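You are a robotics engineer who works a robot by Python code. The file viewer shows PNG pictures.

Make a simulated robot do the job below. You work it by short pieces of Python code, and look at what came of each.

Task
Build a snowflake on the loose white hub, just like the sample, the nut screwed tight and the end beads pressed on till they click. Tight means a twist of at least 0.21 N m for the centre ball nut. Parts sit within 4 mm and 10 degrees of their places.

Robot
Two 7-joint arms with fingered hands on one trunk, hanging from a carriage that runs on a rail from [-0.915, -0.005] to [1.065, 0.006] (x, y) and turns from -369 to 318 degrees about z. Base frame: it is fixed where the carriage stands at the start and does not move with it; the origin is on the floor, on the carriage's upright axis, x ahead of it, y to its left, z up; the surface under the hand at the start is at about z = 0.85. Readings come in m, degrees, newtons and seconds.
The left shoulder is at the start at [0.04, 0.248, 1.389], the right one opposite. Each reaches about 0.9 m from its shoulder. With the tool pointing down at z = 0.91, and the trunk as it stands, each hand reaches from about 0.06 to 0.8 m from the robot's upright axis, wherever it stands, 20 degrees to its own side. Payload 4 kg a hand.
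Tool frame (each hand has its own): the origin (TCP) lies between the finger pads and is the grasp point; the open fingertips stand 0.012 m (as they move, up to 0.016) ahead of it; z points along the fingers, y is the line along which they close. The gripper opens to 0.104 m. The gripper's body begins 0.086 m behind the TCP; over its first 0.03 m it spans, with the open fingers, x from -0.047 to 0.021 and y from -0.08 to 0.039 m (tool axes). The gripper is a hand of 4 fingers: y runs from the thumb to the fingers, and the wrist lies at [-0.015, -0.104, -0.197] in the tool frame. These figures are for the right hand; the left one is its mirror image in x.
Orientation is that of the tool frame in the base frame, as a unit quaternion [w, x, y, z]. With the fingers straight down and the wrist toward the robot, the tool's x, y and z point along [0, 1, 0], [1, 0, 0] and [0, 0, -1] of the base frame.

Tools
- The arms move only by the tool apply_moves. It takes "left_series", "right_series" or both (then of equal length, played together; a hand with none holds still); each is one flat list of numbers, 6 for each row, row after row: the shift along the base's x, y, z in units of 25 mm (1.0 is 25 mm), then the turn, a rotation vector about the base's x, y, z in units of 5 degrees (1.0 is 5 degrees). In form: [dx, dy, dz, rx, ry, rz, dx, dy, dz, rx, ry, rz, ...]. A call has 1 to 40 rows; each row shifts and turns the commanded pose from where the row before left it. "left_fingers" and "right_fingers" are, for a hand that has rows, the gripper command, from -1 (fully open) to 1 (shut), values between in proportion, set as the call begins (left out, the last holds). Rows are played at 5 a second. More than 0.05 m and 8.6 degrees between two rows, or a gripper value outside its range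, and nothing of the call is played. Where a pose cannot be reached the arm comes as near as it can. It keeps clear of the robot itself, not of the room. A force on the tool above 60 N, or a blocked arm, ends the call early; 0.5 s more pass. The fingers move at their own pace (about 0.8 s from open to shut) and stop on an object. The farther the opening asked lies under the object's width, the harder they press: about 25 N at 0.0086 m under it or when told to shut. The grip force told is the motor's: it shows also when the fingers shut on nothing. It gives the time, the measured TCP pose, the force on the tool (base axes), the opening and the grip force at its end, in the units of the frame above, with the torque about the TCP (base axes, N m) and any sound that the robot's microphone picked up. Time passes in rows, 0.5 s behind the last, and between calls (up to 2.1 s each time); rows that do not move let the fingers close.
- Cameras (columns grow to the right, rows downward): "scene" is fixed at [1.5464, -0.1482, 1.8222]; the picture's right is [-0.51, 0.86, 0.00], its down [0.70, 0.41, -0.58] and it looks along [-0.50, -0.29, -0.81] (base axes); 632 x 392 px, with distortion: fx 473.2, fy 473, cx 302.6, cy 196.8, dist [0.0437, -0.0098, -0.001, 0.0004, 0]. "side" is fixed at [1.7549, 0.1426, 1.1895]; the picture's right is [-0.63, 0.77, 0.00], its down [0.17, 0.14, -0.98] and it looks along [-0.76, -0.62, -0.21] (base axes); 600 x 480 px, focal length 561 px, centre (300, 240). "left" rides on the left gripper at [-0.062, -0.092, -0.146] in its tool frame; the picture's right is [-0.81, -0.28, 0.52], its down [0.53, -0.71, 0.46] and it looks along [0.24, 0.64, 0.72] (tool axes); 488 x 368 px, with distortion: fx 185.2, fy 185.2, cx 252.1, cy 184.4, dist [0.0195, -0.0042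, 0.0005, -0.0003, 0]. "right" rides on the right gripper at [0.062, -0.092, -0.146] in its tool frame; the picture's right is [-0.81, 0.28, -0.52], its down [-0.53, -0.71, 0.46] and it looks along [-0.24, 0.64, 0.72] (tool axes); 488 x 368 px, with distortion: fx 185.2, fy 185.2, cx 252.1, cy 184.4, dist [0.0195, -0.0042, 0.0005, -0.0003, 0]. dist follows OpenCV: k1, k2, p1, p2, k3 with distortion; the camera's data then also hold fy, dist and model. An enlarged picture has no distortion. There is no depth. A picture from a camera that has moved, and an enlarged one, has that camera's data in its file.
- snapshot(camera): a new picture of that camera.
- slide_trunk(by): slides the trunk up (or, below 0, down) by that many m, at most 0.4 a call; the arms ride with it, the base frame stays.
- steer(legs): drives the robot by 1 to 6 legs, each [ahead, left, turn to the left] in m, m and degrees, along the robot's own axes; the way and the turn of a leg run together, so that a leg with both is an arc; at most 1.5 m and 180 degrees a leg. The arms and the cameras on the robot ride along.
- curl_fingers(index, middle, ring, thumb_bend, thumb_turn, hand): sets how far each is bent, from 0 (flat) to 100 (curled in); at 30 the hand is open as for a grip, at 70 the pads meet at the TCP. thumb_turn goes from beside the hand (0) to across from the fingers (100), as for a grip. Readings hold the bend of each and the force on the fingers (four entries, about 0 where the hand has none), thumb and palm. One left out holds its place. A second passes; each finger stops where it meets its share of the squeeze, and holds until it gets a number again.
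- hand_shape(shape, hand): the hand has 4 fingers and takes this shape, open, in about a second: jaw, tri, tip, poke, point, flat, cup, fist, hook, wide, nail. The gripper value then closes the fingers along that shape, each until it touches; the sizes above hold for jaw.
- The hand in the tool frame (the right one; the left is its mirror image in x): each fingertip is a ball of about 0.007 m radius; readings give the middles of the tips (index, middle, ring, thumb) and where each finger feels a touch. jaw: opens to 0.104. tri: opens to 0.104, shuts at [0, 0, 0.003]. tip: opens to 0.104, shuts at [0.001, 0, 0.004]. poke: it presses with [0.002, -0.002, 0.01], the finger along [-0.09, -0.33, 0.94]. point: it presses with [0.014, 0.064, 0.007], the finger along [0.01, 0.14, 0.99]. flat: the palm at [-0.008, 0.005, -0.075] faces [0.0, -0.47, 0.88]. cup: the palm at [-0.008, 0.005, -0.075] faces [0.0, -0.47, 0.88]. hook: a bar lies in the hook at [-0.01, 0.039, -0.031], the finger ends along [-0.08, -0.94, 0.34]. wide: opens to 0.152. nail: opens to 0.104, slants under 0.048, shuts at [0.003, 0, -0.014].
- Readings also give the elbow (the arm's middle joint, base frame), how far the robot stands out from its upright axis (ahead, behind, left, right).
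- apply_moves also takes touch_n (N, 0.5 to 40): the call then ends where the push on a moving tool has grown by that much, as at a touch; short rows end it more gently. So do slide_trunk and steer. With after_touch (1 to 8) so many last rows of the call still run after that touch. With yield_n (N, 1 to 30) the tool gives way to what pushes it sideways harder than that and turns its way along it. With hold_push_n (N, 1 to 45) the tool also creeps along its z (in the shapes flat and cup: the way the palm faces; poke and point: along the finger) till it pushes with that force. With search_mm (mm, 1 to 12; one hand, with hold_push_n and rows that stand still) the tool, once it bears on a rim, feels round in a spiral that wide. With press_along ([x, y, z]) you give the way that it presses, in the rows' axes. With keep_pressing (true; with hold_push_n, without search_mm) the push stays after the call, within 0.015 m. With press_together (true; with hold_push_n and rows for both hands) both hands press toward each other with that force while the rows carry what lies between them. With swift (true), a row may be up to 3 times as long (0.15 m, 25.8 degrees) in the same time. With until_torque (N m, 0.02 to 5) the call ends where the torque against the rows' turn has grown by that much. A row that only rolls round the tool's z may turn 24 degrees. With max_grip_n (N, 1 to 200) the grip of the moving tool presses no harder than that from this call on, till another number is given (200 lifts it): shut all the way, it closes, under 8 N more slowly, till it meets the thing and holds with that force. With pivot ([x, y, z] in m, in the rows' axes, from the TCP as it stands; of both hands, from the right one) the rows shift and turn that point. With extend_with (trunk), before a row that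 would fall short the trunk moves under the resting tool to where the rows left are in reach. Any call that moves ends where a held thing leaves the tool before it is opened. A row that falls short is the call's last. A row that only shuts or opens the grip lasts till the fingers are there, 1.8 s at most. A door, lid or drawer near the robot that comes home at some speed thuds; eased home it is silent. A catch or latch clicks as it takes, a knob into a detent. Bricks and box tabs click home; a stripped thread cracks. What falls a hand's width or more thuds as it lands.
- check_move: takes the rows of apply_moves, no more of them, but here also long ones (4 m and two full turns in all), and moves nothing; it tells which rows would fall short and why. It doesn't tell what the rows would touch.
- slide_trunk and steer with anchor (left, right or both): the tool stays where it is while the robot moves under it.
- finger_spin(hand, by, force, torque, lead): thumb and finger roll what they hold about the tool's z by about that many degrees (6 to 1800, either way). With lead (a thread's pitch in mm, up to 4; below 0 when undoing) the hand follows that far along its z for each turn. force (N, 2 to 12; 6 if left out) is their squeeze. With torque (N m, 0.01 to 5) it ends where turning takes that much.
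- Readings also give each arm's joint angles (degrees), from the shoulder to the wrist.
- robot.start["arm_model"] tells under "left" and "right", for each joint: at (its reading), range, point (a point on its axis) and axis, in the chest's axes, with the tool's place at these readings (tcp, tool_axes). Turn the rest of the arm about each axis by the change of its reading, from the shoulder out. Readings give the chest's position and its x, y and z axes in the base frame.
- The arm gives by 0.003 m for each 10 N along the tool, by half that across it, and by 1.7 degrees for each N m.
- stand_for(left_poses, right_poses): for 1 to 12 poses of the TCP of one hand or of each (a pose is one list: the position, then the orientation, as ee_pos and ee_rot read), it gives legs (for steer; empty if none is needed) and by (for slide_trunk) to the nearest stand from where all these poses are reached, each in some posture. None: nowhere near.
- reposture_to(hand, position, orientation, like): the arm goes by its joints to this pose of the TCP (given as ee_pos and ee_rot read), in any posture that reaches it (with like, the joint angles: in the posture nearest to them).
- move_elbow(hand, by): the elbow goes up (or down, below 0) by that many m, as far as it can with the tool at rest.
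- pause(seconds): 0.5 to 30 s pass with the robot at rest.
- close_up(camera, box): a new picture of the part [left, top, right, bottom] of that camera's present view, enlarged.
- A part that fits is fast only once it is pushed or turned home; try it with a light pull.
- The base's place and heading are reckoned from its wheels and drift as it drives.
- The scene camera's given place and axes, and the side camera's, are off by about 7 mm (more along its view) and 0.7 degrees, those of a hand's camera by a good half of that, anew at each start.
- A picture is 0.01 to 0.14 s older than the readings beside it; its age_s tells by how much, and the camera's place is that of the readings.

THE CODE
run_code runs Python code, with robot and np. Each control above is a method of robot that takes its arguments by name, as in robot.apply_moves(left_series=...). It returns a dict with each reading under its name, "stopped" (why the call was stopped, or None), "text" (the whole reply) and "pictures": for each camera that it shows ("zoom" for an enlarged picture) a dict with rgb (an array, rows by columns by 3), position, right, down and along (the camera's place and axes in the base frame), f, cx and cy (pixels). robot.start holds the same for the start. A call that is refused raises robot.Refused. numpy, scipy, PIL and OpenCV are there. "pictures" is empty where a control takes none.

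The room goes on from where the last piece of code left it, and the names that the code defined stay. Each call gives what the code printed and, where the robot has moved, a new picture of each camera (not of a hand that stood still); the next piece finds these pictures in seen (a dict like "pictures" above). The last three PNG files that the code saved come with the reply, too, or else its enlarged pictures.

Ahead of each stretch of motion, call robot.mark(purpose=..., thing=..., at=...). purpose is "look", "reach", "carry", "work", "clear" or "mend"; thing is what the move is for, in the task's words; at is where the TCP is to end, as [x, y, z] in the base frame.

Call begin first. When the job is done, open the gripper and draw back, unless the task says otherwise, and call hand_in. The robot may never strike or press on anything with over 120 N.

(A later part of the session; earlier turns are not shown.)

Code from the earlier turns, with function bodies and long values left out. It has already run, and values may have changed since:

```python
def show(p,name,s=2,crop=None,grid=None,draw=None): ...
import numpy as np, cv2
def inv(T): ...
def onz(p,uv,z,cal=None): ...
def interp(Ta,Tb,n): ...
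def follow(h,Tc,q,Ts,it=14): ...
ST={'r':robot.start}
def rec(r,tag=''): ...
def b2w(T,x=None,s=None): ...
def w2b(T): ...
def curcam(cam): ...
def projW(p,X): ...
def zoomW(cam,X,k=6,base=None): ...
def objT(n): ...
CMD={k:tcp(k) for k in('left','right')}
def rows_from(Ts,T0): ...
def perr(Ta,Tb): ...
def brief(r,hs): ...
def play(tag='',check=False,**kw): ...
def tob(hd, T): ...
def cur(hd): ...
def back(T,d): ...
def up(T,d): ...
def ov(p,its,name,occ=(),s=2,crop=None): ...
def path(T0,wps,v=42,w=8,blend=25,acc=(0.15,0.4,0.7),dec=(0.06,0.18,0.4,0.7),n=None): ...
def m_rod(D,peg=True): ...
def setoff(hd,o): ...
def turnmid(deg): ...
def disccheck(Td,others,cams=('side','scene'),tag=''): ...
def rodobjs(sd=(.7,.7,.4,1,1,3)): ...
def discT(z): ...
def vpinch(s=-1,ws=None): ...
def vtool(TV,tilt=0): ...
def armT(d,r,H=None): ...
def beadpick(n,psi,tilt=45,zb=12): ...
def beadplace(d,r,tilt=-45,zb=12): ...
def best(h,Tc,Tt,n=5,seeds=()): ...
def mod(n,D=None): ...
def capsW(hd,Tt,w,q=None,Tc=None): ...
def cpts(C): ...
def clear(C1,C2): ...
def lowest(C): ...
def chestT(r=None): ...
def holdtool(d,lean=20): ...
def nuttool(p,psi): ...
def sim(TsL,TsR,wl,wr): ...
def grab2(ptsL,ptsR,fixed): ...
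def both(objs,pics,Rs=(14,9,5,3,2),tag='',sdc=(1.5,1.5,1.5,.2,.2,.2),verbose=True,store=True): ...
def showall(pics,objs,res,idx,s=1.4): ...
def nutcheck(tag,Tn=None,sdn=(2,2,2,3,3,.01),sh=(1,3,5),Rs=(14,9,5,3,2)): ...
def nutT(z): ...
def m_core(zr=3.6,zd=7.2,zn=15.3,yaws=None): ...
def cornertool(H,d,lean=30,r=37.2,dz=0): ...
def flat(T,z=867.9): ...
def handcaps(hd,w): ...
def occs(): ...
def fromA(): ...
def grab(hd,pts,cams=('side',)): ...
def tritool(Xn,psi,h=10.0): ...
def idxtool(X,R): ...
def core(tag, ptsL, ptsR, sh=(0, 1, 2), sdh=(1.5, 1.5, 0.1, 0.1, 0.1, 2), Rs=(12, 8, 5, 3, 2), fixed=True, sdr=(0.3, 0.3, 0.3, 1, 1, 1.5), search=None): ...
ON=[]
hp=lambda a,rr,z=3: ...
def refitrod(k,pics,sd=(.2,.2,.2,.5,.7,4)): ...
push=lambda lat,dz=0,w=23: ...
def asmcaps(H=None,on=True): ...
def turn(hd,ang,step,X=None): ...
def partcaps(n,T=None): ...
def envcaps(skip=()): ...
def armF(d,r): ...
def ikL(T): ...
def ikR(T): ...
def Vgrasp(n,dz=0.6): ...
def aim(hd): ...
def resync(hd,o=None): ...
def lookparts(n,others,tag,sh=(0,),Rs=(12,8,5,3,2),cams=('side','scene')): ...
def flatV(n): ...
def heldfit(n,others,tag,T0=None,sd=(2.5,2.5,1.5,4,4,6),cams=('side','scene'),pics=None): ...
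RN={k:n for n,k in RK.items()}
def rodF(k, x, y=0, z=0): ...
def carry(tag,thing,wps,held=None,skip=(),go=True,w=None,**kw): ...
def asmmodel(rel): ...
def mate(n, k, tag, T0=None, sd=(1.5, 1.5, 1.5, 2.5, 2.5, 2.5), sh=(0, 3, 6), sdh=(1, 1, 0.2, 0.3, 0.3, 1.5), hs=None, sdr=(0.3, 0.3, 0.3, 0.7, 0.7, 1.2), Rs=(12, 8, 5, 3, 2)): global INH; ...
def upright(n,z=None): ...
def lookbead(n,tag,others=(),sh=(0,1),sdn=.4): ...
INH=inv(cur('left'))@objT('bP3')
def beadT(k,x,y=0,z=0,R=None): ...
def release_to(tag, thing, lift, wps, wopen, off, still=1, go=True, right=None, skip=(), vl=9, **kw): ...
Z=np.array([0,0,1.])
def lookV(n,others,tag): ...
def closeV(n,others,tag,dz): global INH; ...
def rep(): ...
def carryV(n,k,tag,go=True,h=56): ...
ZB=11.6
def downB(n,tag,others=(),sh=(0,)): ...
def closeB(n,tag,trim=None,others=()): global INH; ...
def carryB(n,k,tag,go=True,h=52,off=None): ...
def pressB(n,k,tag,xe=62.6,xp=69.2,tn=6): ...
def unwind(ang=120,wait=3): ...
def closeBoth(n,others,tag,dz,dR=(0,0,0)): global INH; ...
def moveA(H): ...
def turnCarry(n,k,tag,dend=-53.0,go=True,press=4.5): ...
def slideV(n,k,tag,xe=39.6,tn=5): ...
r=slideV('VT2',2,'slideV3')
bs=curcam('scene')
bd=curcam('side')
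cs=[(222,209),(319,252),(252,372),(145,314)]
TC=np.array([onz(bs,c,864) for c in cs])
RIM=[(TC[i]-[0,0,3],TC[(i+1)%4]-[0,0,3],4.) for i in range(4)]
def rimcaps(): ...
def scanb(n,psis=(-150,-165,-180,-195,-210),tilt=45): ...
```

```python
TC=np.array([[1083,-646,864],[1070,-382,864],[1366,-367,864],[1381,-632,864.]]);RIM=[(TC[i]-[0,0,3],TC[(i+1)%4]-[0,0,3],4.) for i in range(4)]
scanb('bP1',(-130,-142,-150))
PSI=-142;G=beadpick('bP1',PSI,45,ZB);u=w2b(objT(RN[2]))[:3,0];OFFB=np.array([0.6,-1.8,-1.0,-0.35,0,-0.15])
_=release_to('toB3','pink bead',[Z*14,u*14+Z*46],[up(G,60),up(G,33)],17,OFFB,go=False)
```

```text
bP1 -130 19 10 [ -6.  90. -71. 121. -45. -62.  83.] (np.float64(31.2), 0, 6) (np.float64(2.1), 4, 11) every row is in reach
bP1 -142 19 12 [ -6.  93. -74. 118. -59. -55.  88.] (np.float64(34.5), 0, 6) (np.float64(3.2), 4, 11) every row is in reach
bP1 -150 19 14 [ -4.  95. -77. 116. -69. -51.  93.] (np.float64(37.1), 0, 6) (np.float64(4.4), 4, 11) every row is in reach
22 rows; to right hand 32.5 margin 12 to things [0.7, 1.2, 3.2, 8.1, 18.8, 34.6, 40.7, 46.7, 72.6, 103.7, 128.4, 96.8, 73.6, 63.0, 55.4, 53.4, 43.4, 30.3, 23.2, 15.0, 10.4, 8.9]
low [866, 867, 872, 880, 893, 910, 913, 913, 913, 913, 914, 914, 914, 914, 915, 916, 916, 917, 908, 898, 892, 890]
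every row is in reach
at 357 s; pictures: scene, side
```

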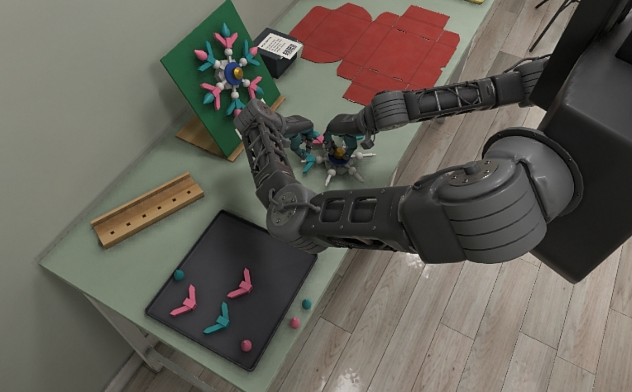

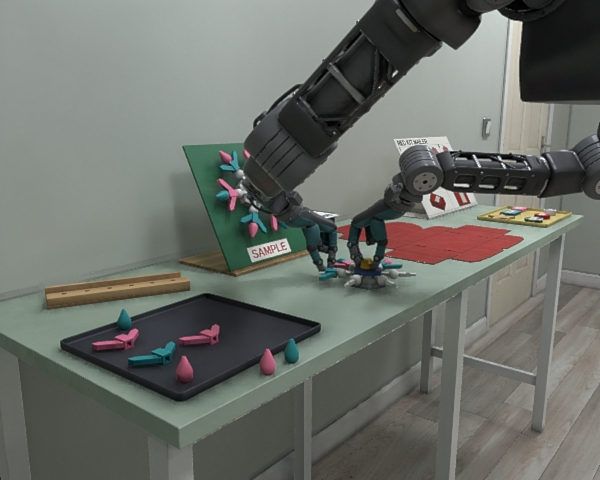

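```python
X=np.array([1345,-390,862.]);ps=[zoomW('scene',X,6),zoomW('side',X,6)]
L=[np.linspace(TC[1],TC[2],40)[28:],np.linspace(TC[2],TC[3],40)[:12]]
for p,nm in zip(ps,('a.png','b.png')): show(p,nm,1.5,grid=50,draw=[('l',projW(p,l),(255,255,0)) for l in L])
scanb('bP1',(-150,-156,-162))
```

```text
bP1 -150 19 14 [ -4.  95. -77. 116. -69. -51.  93.] (np.float64(37.1), 0, 6) (np.float64(4.4), 4, 11) every row is in reach
bP1 -156 19 15 [ -2.  95. -79. 114. -78. -48.  97.] (np.float64(39.2), 0, 6) (np.float64(4.1), 3, 12) every row is in reach
bP1 -162 19 17 [  2.  96. -83. 112. -87. -46. 102.] (np.float64(41.4), 0, 6) (np.float64(3.3), 3, 12) every row is in reach
at 357 s; pictures: scene, side, a.png, b.png
```

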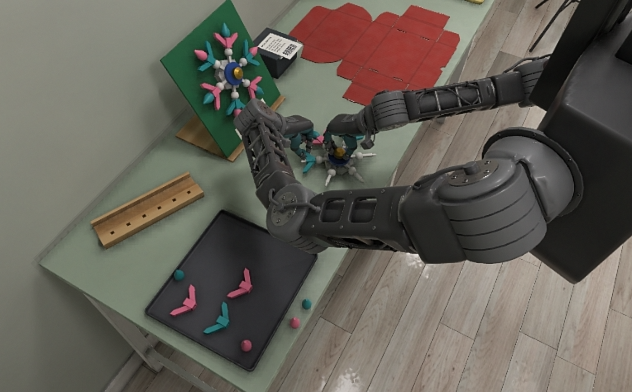

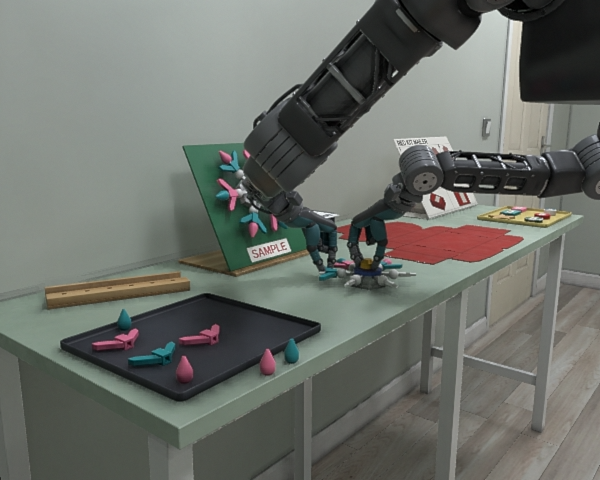

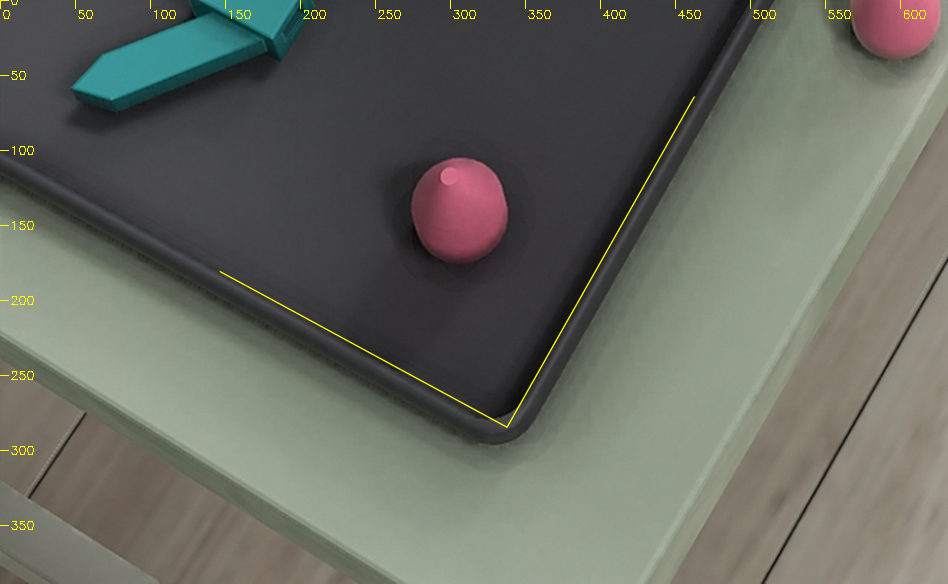

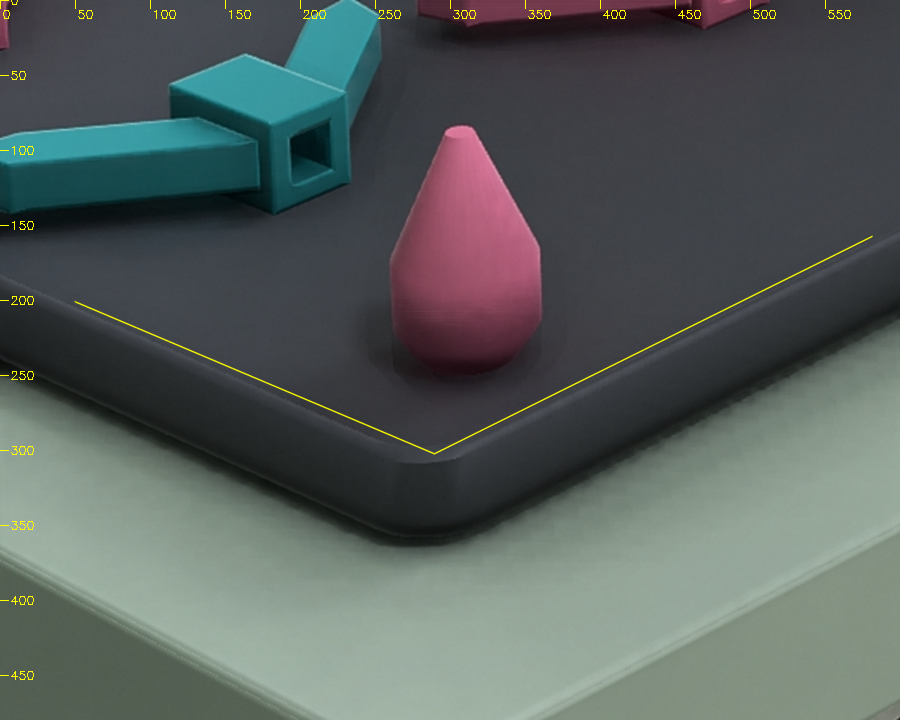

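```python
RIM=[(TC[i]-[0,0,5],TC[(i+1)%4]-[0,0,5],2.5) for i in range(4)]
PSI=-155;G=beadpick('bP1',PSI,45,ZB)
r=release_to('toB3','pink bead',[Z*14,u*14+Z*46],[up(G,60),up(G,33)],17,OFFB)
pics=lookbead('bP1','hovB3',others=['VT1','VP3'],sh=(0,3,4),sdn=.7)
```

```text
22 rows; to right hand 32.5 margin 15 to things [0.7, 1.2, 3.2, 8.1, 18.8, 34.6, 40.9, 46.8, 72.8, 104.6, 127.5, 95.9, 72.2, 61.5, 53.9, 54.8, 42.7, 29.9, 23.1, 15.0, 10.4, 8.9]
low [866, 867, 872, 880, 893, 910, 912, 913, 914, 914, 914, 914, 914, 915, 915, 916, 916, 917, 909, 898, 892, 890]
every row is in reach
left W [1329.6 -400.1  899.9] meas-cmd [-0.14 -1.44 -2.23 -0.17 -0.15 -0.39] F [0.4, 0.4, 1.5] M [0.01, 0.01, 0.02] w 0.0181 g 0.0 ff [0.0, 0.0, 0.0, 0.0, 0.1, 0.0] elb [1.4748, -0.2013, 1.3869] q [13.2, 100.7, -92.5, 119.4, -76.7, -46.0, 95.6]
t 363.0 chest [0.9401, 0.0055, 1.3579] stopped None ["left joints allow a turn about the tool's z of: [40.0, -130.0]"]
n 1617 med 0.3 worst 0.41
left err [ 0.64 -1.56 -1.35  0.12 -0.14 -0.25] true-cmd [ 1.24 -3.36 -2.35 -0.23 -0.14 -0.4 ]
bP1 moved [0.02 0.05 0.  ]
tips from the bead base (lean way, pinch way, up) [[2.2, -16.7, 42.8], [1.3, 16.1, 43.2]]
at 363 s; pictures: scene, left, side, a.png, b.png, c.png
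```

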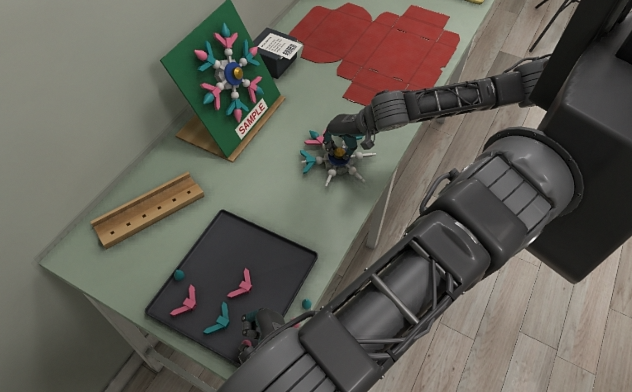

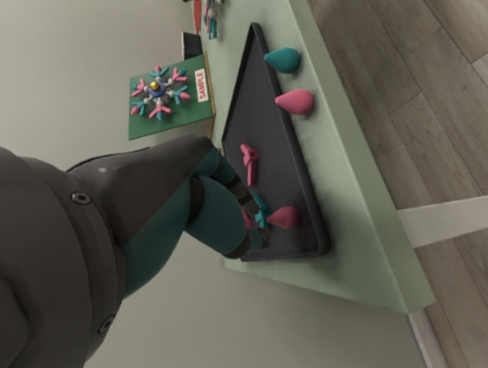

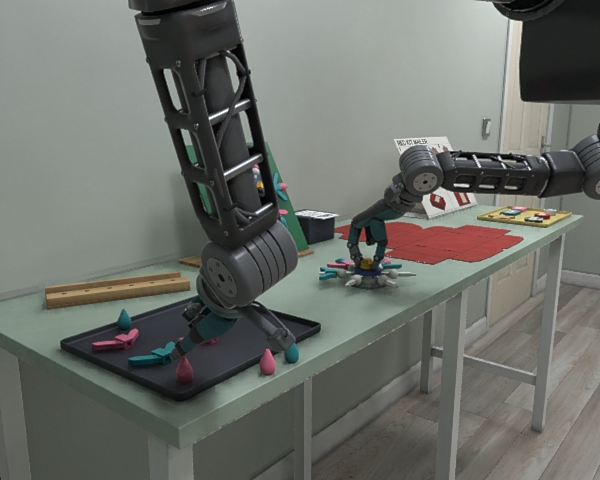

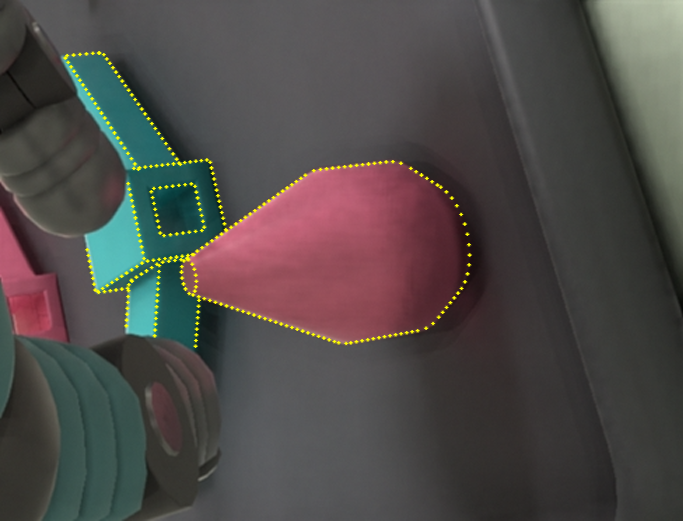

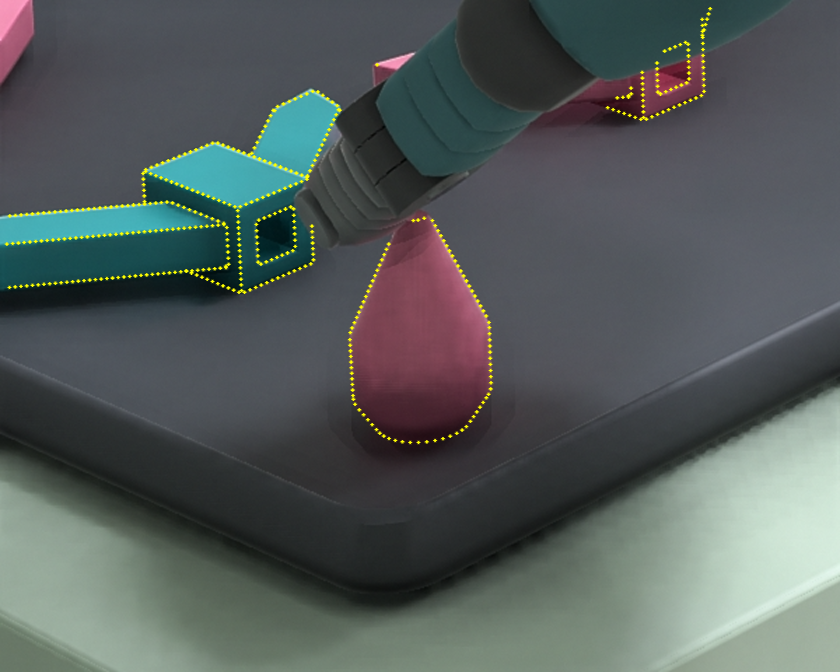

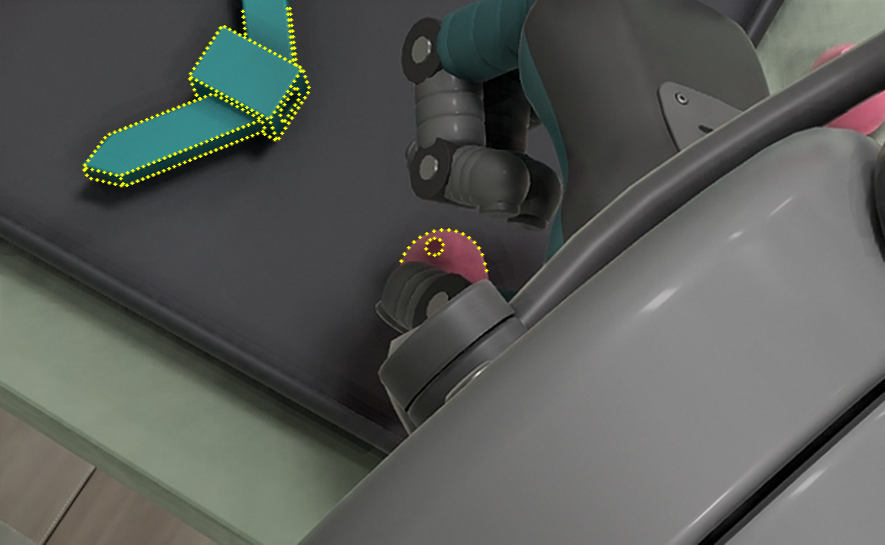

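```python
setoff('left',perr(cur('left'),b2w(CMD['left']))+[-0.3,1.0,0.5,0,0,0])
pics=downB('bP1','downB3',['VT1','VP3'],sh=(0,3))
```

```text
left W [1328.1 -398.6  867.8] meas-cmd [-1.23 -0.52 -2.15 -0.23 -0.07 -0.2 ] F [0.3, -0.8, 0.1] M [-0.02, 0.04, 0.01] w 0.0315 g 0.1 ff [0.0, 0.0, 0.0, 0.1, 0.0, 0.0] elb [1.472, -0.211, 1.3546] q [12.5, 94.9, -93.1, 114.2, -76.6, -47.8, 95.5]
t 365.1 chest [0.9401, 0.0055, 1.3578] stopped None ["left joints allow a turn about the tool's z of: [40.0, -250.0]"]
[[-0.0002, 0.022, 0.0047], [0.0091, -0.0036, -0.0475], [0.0254, -0.0065, -0.0543], [0.0007, -0.0228, 0.0034]] None
n 1019 med 0.3 worst 0.37
left err [-1.39 -0.01 -0.52 -0.    0.11 -0.01] true-cmd [-0.45 -2.37 -2.37 -0.23 -0.04 -0.41]
bP1 moved [ 0.04 -0.01  0.  ]
tips from the bead base (lean way, pinch way, up) [[-0.1, -23.6, 10.1], [-0.4, 21.2, 11.5]]
at 365 s; pictures: scene, left, side, a.png, b.png
```

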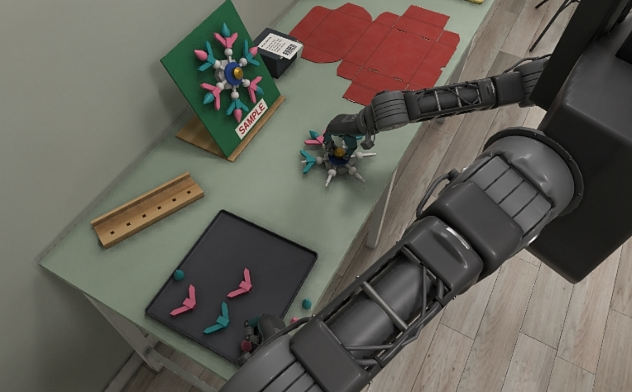

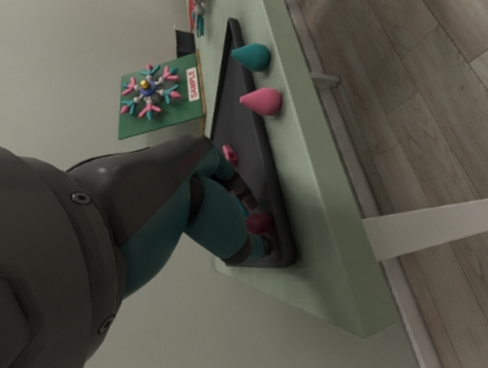

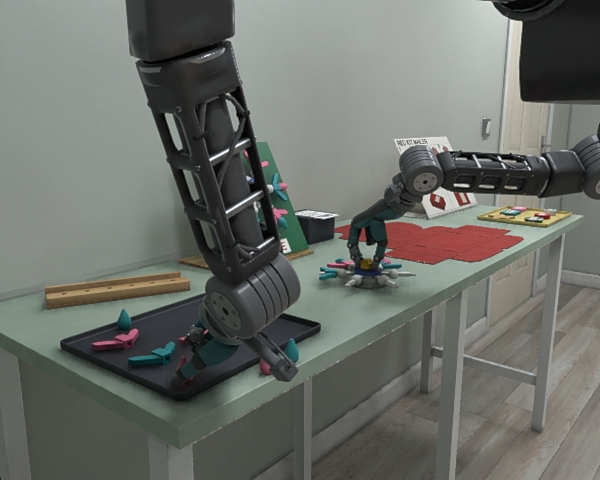

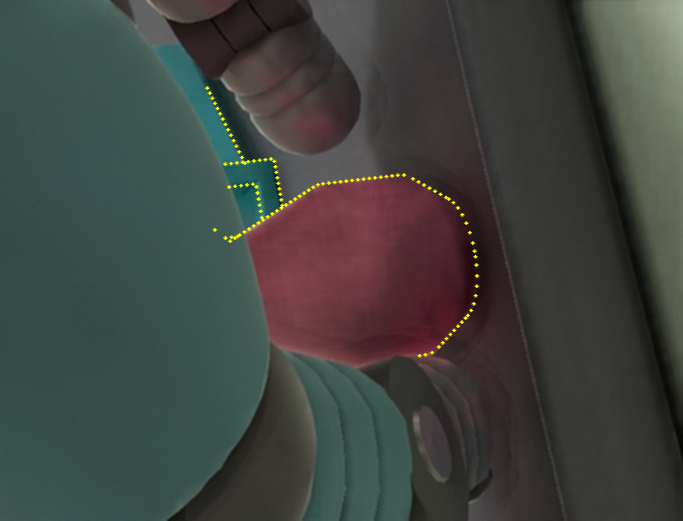

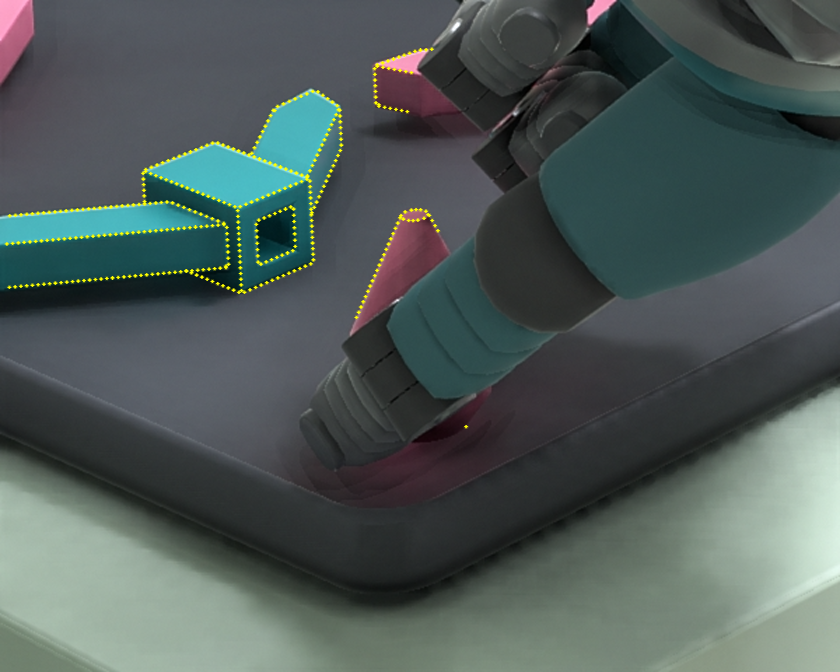

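```python
pics=closeB('bP1','closeB3',(0.3,1.9,1.3),['VT1','VP3'])
pics=core('c5',[],[hp(120,85),hp(180,85),hp(240,70),hp(0,0,15)],sh=None,search=(1,1,.1,.1,.1,2),Rs=(14,9,5,3,2));rep()
ov(pics[0],[(objT(n),mod(n)) for n in ON],'c.png',occs(),1.3)
```

```text
left W [1330.3 -399.6  868.8] meas-cmd [-0.88 -2.16 -2.45 -0.23 -0.07 -0.2 ] F [0.3, -1.1, -0.5] M [0.02, 0.02, -0.05] w 0.0315 g 0.1 ff [0.1, 0.0, 0.0, 0.0, 0.0, 0.1] elb [1.4707, -0.2099, 1.3568] q [12.4, 95.2, -93.1, 114.4, -76.8, -47.8, 95.8]
t 365.7 chest [0.9401, 0.0056, 1.3579] stopped None ["left joints allow a turn about the tool's z of: [40.0, -250.0]"]
left W [1330.2 -399.6  869. ] meas-cmd [-0.98 -2.16 -2.25 -0.23 -0.07 -0.2 ] F [-0.3, 0.5, 0.6] M [0.01, -0.01, -0.01] w 0.0157 g 15.7 ff [14.7, 0.1, 0.0, 0.0, 15.2, 0.1] elb [1.4707, -0.2099, 1.3568] q [12.4, 95.2, -93.1, 114.4, -76.8, -47.8, 95.8]
t 367.6 chest [0.9401, 0.0055, 1.3579] stopped None ["left joints allow a turn about the tool's z of: [40.0, -250.0]"]
[[-0.0008, 0.0132, 0.0042], [0.0096, -0.0036, -0.0559], [0.0248, -0.0065, -0.0638], [-0.0007, -0.0164, 0.0031]] [[-0.0001, 0.0098, 0.0042], None, None, [0.0002, -0.0124, 0.0036]]
search [ 0.67 -0.22 -0.17 -4.11  0.05 -0.  ] score 1.87
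n 986 med 0.31 worst 0.39
left err [-0.49 -0.36  0.52  0.02  0.05 -0.03] true-cmd [-0.94 -2.73 -1.85 -0.21  0.01 -0.44]
bP1 [1332.12 -403.44  854.59    0.04   -1.05   -0.93] moved [ 0.36 -0.74  0.47 -0.93 -1.05  0.04]
pinch point in tool [ 0.44 -0.2   4.45] axis [ 0.69   0.012 -0.724]
search [-0.36 -0.07  0.04 -0.02  0.03  0.98] score 2.16
n 2863 med 0.31 worst 0.37
right err [ 0.6   0.56  0.25 -0.01  0.04  0.04] true-cmd [ 1.04 -2.95  4.18 -0.6   0.44 -0.18]
hub [ 801.08 -469.65  867.81 -171.45    0.19    0.15] nut [-0.18 -0.01 15.05] tips {0: [0.7, 0.6], 1: [0.3, 0.5], 2: [-0.4, 0.0], 3: [0.2, -0.3], 4: [0.0, 0.4], 5: [-1.3, 0.9]}
  VT3 arm 0 r,side,up [62.7  0.1  0. ] yaw,up [2.7 0.4] roll -0.1
  bP3 arm 0 r,side,up [88.9  1.   0.8] yaw,up [0.1 0.1] tip [122.9   1.    0.8]
  VP2 arm 1 r,side,up [63.4  0.2 -0.2] yaw,up [-1.3  0.4] roll -0.4
  bT2 arm 1 r,side,up [89.  -0.1  0.1] yaw,up [-0.1  0.1] tip [123.   -0.2   0.2]
  VT2 arm 2 r,side,up [63.3  0.1 -0.5] yaw,up [-2.2  0.1] roll -0.3
at 368 s; pictures: scene, left, side, a.png, b.png, c.png
```

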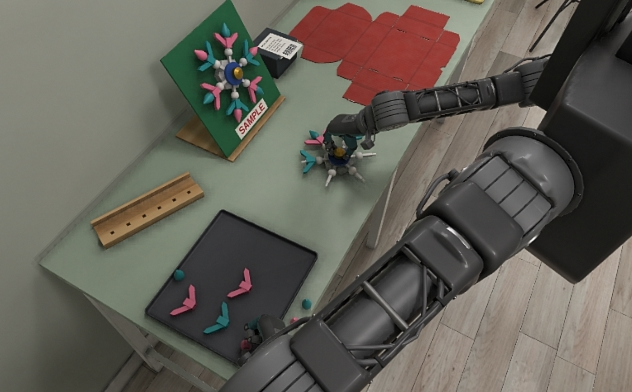

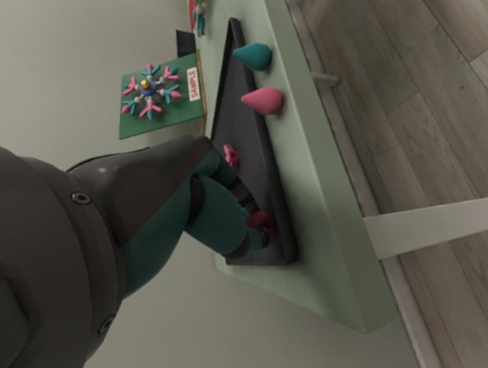

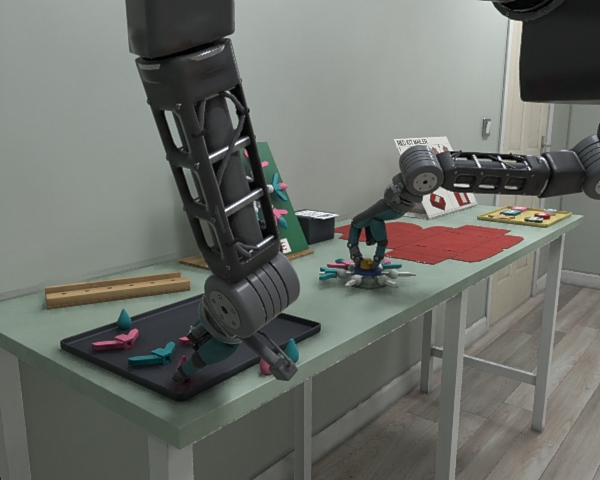

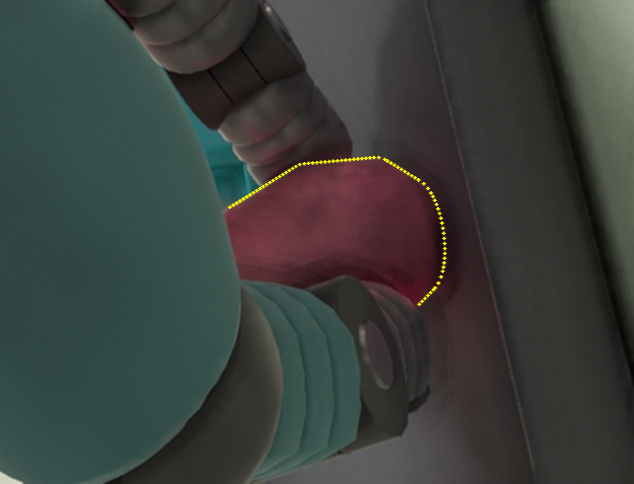

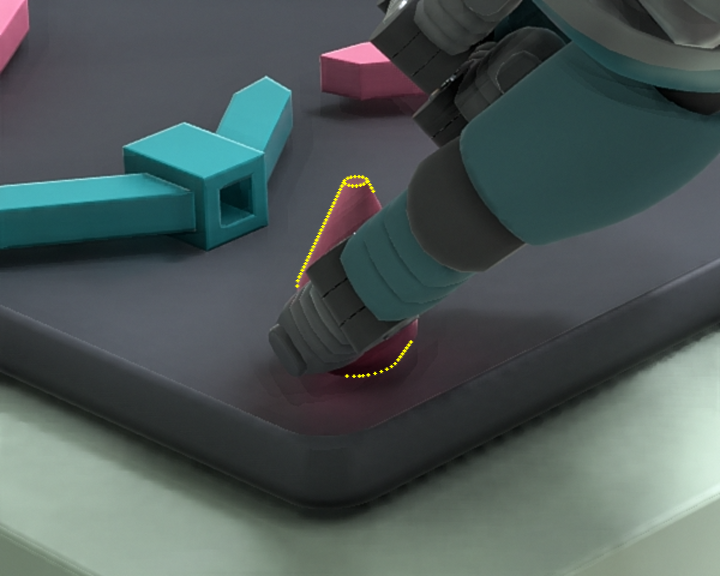

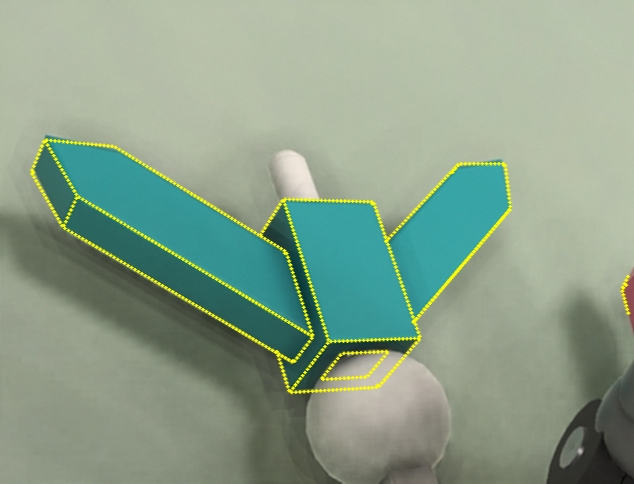

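```python
OFF0=np.array([-0.8,-1.3,-2.0,-0.45,0,0])
r=carryB('bP1',2,'carryB3',off=OFF0,h=58)
pics=mate('bP1',2,'preB3',sd=(1.5,1.5,1.5,3,3,.01),sh=(0,3,6))
```

```text
19 rows; to right hand 81.7 margin 16 to things [45.1, 50.2, 64.2, 61.9, 56.9, 43.3, 47.5, 54.8, 69.3, 95.6, 124.0, 106.2, 79.1, 58.3, 47.4, 24.7, 12.3, 5.3, 2.9]
z [877, 892, 919, 927, 926, 925, 924, 922, 921, 920, 918, 917, 916, 914, 911, 890, 878, 877, 877]
every row is in reach
left W [ 873.6 -565.8  875.4] meas-cmd [-3.26 -2.21 -1.82 -0.57 -0.01  0.01] F [-0.8, 0.0, 0.1] M [-0.01, -0.01, 0.0] w 0.0162 g 7.7 ff [6.4, 0.0, 0.0, 0.0, 6.3, 0.1] elb [1.2119, -0.3206, 1.1162] q [32.5, 23.3, -36.7, 55.0, 96.8, -60.0, -28.5]
t 372.4 chest [0.9396, 0.0059, 1.3594] stopped None ["left joints allow a turn about the tool's z of: [20.0, -130.0]"]
[[-0.0008, 0.0135, 0.0042], [0.0091, -0.0012, -0.0588], [0.0263, -0.0042, -0.0666], [-0.0001, -0.0177, 0.0023]] [[0.0003, 0.0091, 0.005], None, None, [0.0, -0.0126, 0.0043]]
search [ 0.77 -0.71 -0.31  0.65 -0.24 -0.  ] score 2.82
n 5874 med 0.36 worst 0.64
left err [-0.16  0.05 -0.06 -0.03 -0.07 -0.01] true-cmd [-2.48 -1.97 -2.08 -0.44 -0.15 -0.27]
right err [-0.01 -0.15 -0.17  0.01  0.06  0.01] true-cmd [ 0.7  -3.09  3.74 -0.6   0.48 -0.2 ]
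bP1 on rod 2 xyz [82.59 -0.52 -0.46] yaw,up [-0.73 -0.45]
hub [ 800.99 -469.8   867.81 -171.55    0.14    0.1 ] rod in hub [-0.07 -0.06  0.11 -0.45  0.31 -0.29] pinch in tool [ 0.98 -0.61  5.35]
at 372 s; pictures: scene, left, side, a.png, b.png, c.png
```

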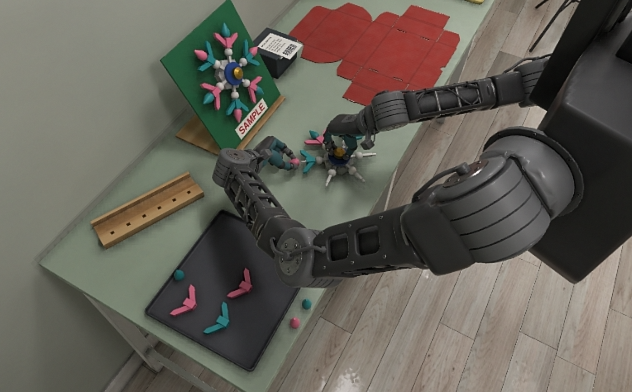

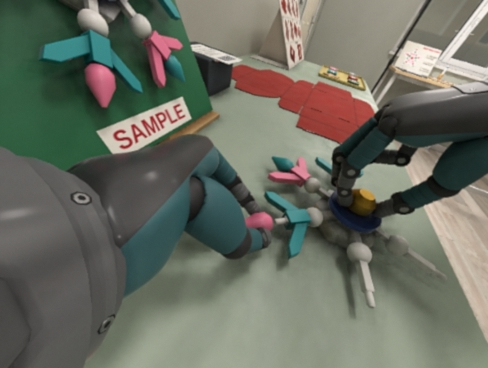

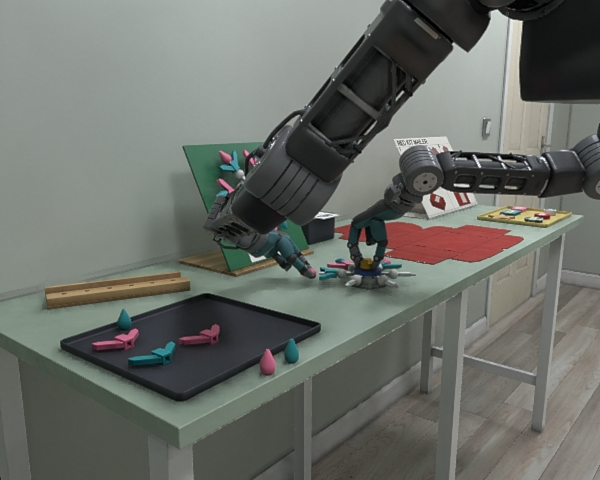

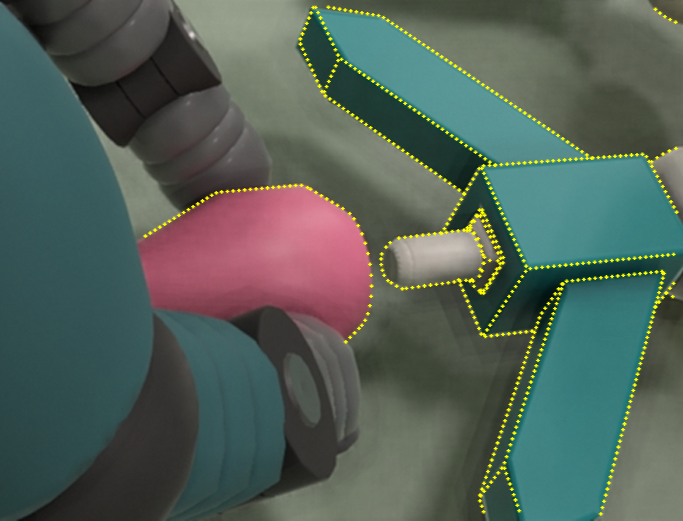

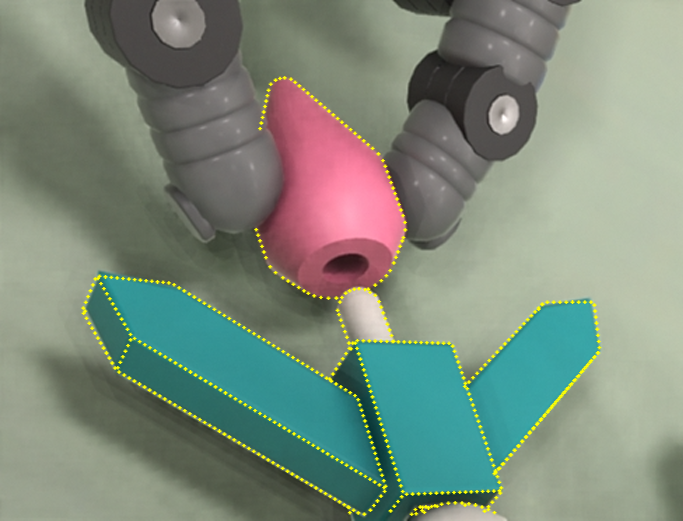

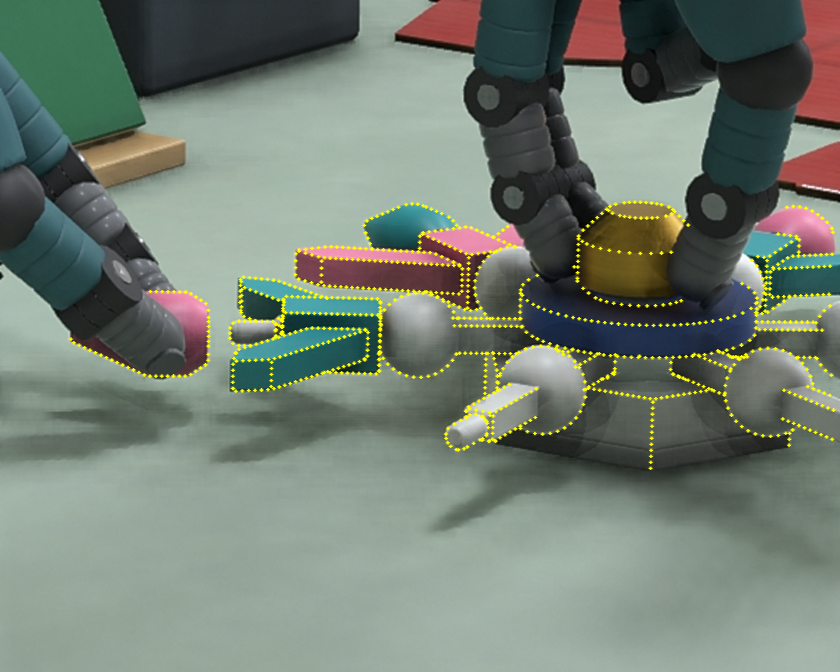

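```python
r,T0=pressB('bP1',2,'pressB3')
pics=mate('bP1',2,'pressB3',T0=T0,sd=(1.5,1.5,2,3,3,.01),Rs=(16,10,6,3,2),sh=(0,3,6))
```

```text
left W [ 865.2 -553.1  875.4] meas-cmd [-3.95 -0.5  -2.42 -0.44  0.11 -0.1 ] F [-2.6, 2.6, 1.8] M [0.05, 0.04, -0.01] w 0.0151 g 15.9 ff [14.4, 0.0, 0.1, 0.1, 13.3, 0.0] elb [1.2189, -0.3101, 1.1071] q [30.2, 24.1, -37.0, 59.7, 95.4, -57.7, -25.5]
t 376.0 chest [0.9394, 0.006, 1.3594] stopped None ["left joints allow a turn about the tool's z of: [30.0, -130.0]", 'heard: snap']
right W [ 802.2 -469.8  895.2] meas-cmd [ 0.95 -2.57  3.23 -0.37  0.26 -0.21] F [1.5, -1.3, 3.9] M [-0.04, 0.01, 0.02] w 0.0224 g 15.8 ff [7.6, 10.8, 0.0, 0.0, 14.5, 0.0] elb [0.5574, -0.0983, 1.1001] q [32.3, 19.3, -67.0, 97.1, 6.0, -70.6, 57.1]
t 376.0 chest [0.9394, 0.006, 1.3594] stopped None ["left joints allow a turn about the tool's z of: [30.0, -130.0]", 'heard: snap']
along rod -3.58 [-2.11  2.89  2.06] [[-0.0008, 0.0135, 0.0042], [0.0091, -0.0012, -0.0588], [0.0263, -0.0042, -0.0666], [-0.0011, -0.0148, 0.0019]]
search [-0.2  -0.32  0.01 -0.49 -0.39 -0.  ] score 2.84
n 5703 med 0.33 worst 0.68
left err [ 0.06 -0.01 -0.08  0.09  0.    0.04] true-cmd [-3.08  0.1  -2.83 -0.37 -0.07 -0.31]
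right err [-0.06 -0.17 -0.27 -0.06  0.03  0.  ] true-cmd [ 0.97 -3.12  3.62 -0.68  0.47 -0.2 ]
bP1 on rod 2 xyz [66.45 -0.01  0.01] yaw,up [0.51 0.55]
hub [ 801.28 -469.72  868.02 -171.59   -0.01   -0.32] rod in hub [-0.16 -0.04  0.09 -0.37  0.38 -0.14] pinch in tool [ 0.34 -0.24  5.7 ]
at 376 s; pictures: scene, left, side, a.png, b.png, c.png
```

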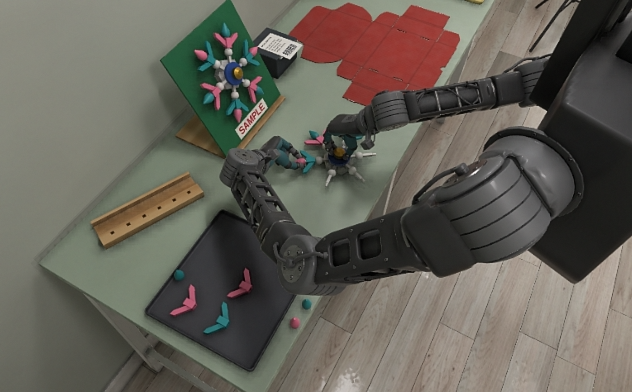

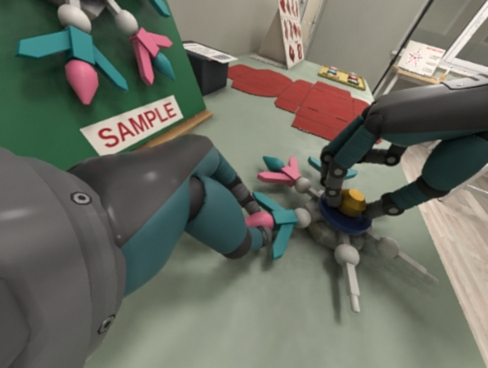

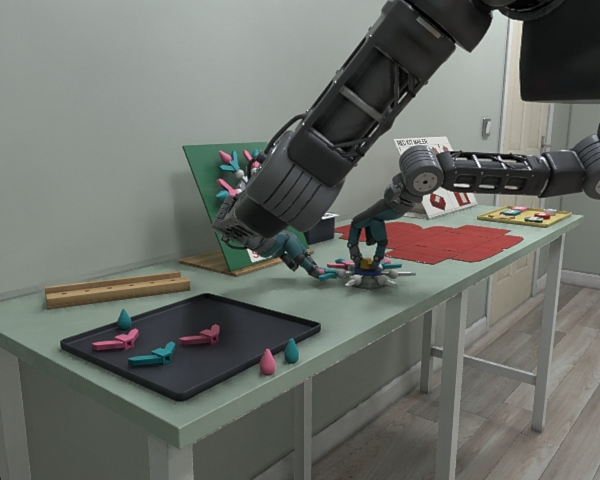

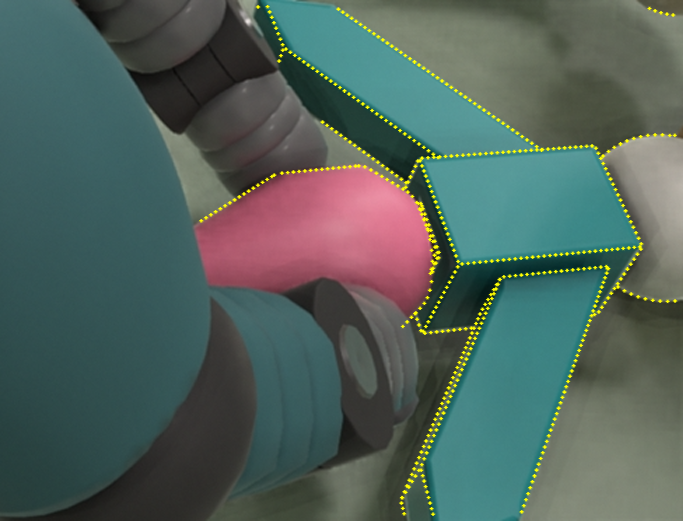

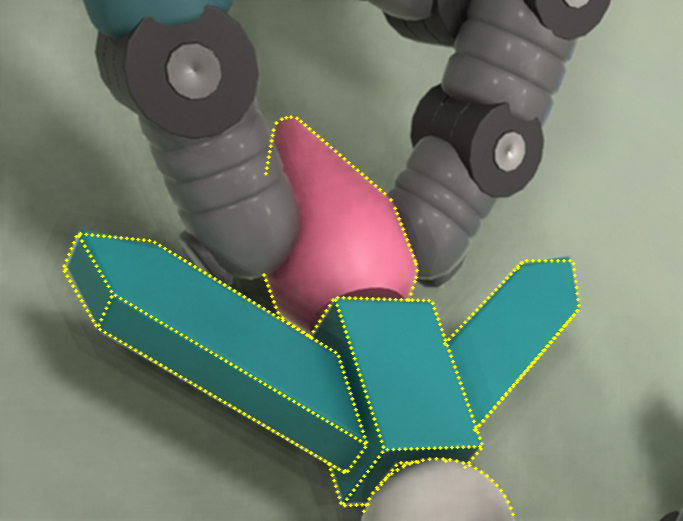

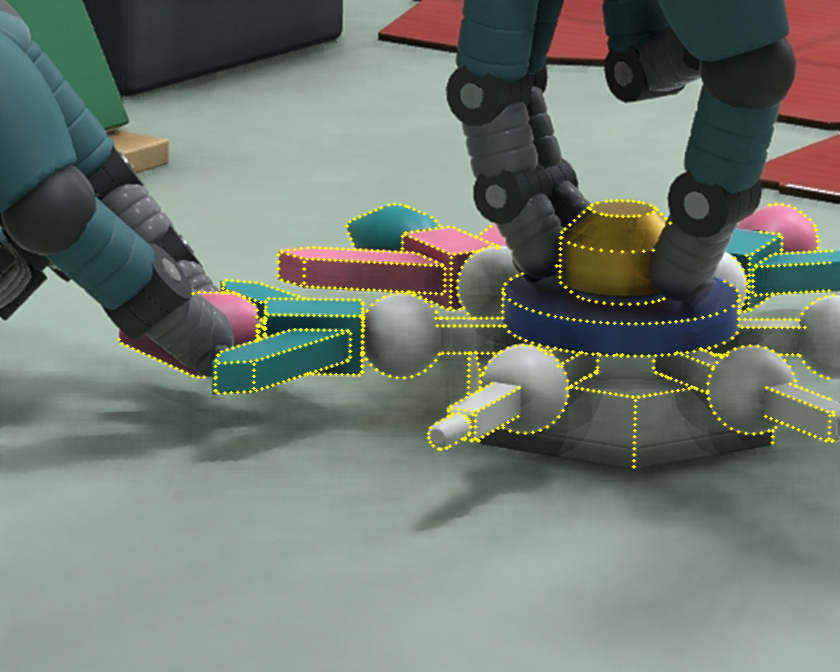

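```python
ON.append('bP1');u=w2b(objT(RN[2]))[:3,0];G=Vgrasp('VP3',0.3);OFFV=np.array([0.5,-1.9,-1.8,-0.1,0.45,-0.1])
r=release_to('toV4','pink V piece',[u*9+Z*9,u*28+Z*48],[up(back(G,20),36),back(G,20),G],25,OFFV);print(r['left_fingertips'],r.get('left_touch'))
pics=lookV('VP3',['VT1','VP1'],'downV4')
```

```text
22 rows; to right hand 69.1 margin 22 to things [0.1, 0.6, 2.2, 6.3, 17.5, 37.7, 45.5, 59.6, 74.7, 92.9, 113.7, 123.6, 100.5, 78.7, 60.2, 47.5, 44.3, 31.7, 14.0, 7.1, 5.4, 5.2]
low [865, 866, 869, 874, 887, 908, 912, 911, 910, 910, 909, 909, 909, 909, 909, 909, 910, 895, 874, 862, 856, 854]
every row is in reach
left W [1202.5 -488.6  865.8] meas-cmd [ 0.56 -0.61 -2.25  0.02  0.44 -0.24] F [-0.6, 1.0, 1.8] M [0.02, 0.02, 0.02] w 0.0247 g 0.2 ff [1.0, 0.1, 0.0, 0.0, 0.0, 0.0] elb [1.3633, -0.2925, 1.1782] q [24.7, 52.7, -40.1, 73.5, 90.0, -96.2, -111.6]
t 382.2 chest [0.9397, 0.0058, 1.3597] stopped None ["left joints allow a turn about the tool's z of: [80.0, -260.0]"]
[[-0.0002, 0.0203, 0.0049], [0.0078, -0.0042, -0.0471], [0.025, -0.0069, -0.056], [-0.0005, -0.0197, 0.0022]] [[0.0052, 0.0205, 0.012], None, None, None]
n 1881 med 0.42 worst 0.53
left err [ 0.42 -0.62 -0.59 -0.04  0.06 -0.29] true-cmd [ 0.92 -2.52 -2.39 -0.14  0.51 -0.39]
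VP3 [1225.03 -465.01  861.68  -87.48   -0.24    0.05] moved [ 0.43  0.4   0.18 -0.02 -0.02  0.14]
tips (along wing, across, up) [[0.1, -19.1, -0.8], [0.6, 20.9, 1.9]]
at 382 s; pictures: scene, left, side, a.png, b.png
```

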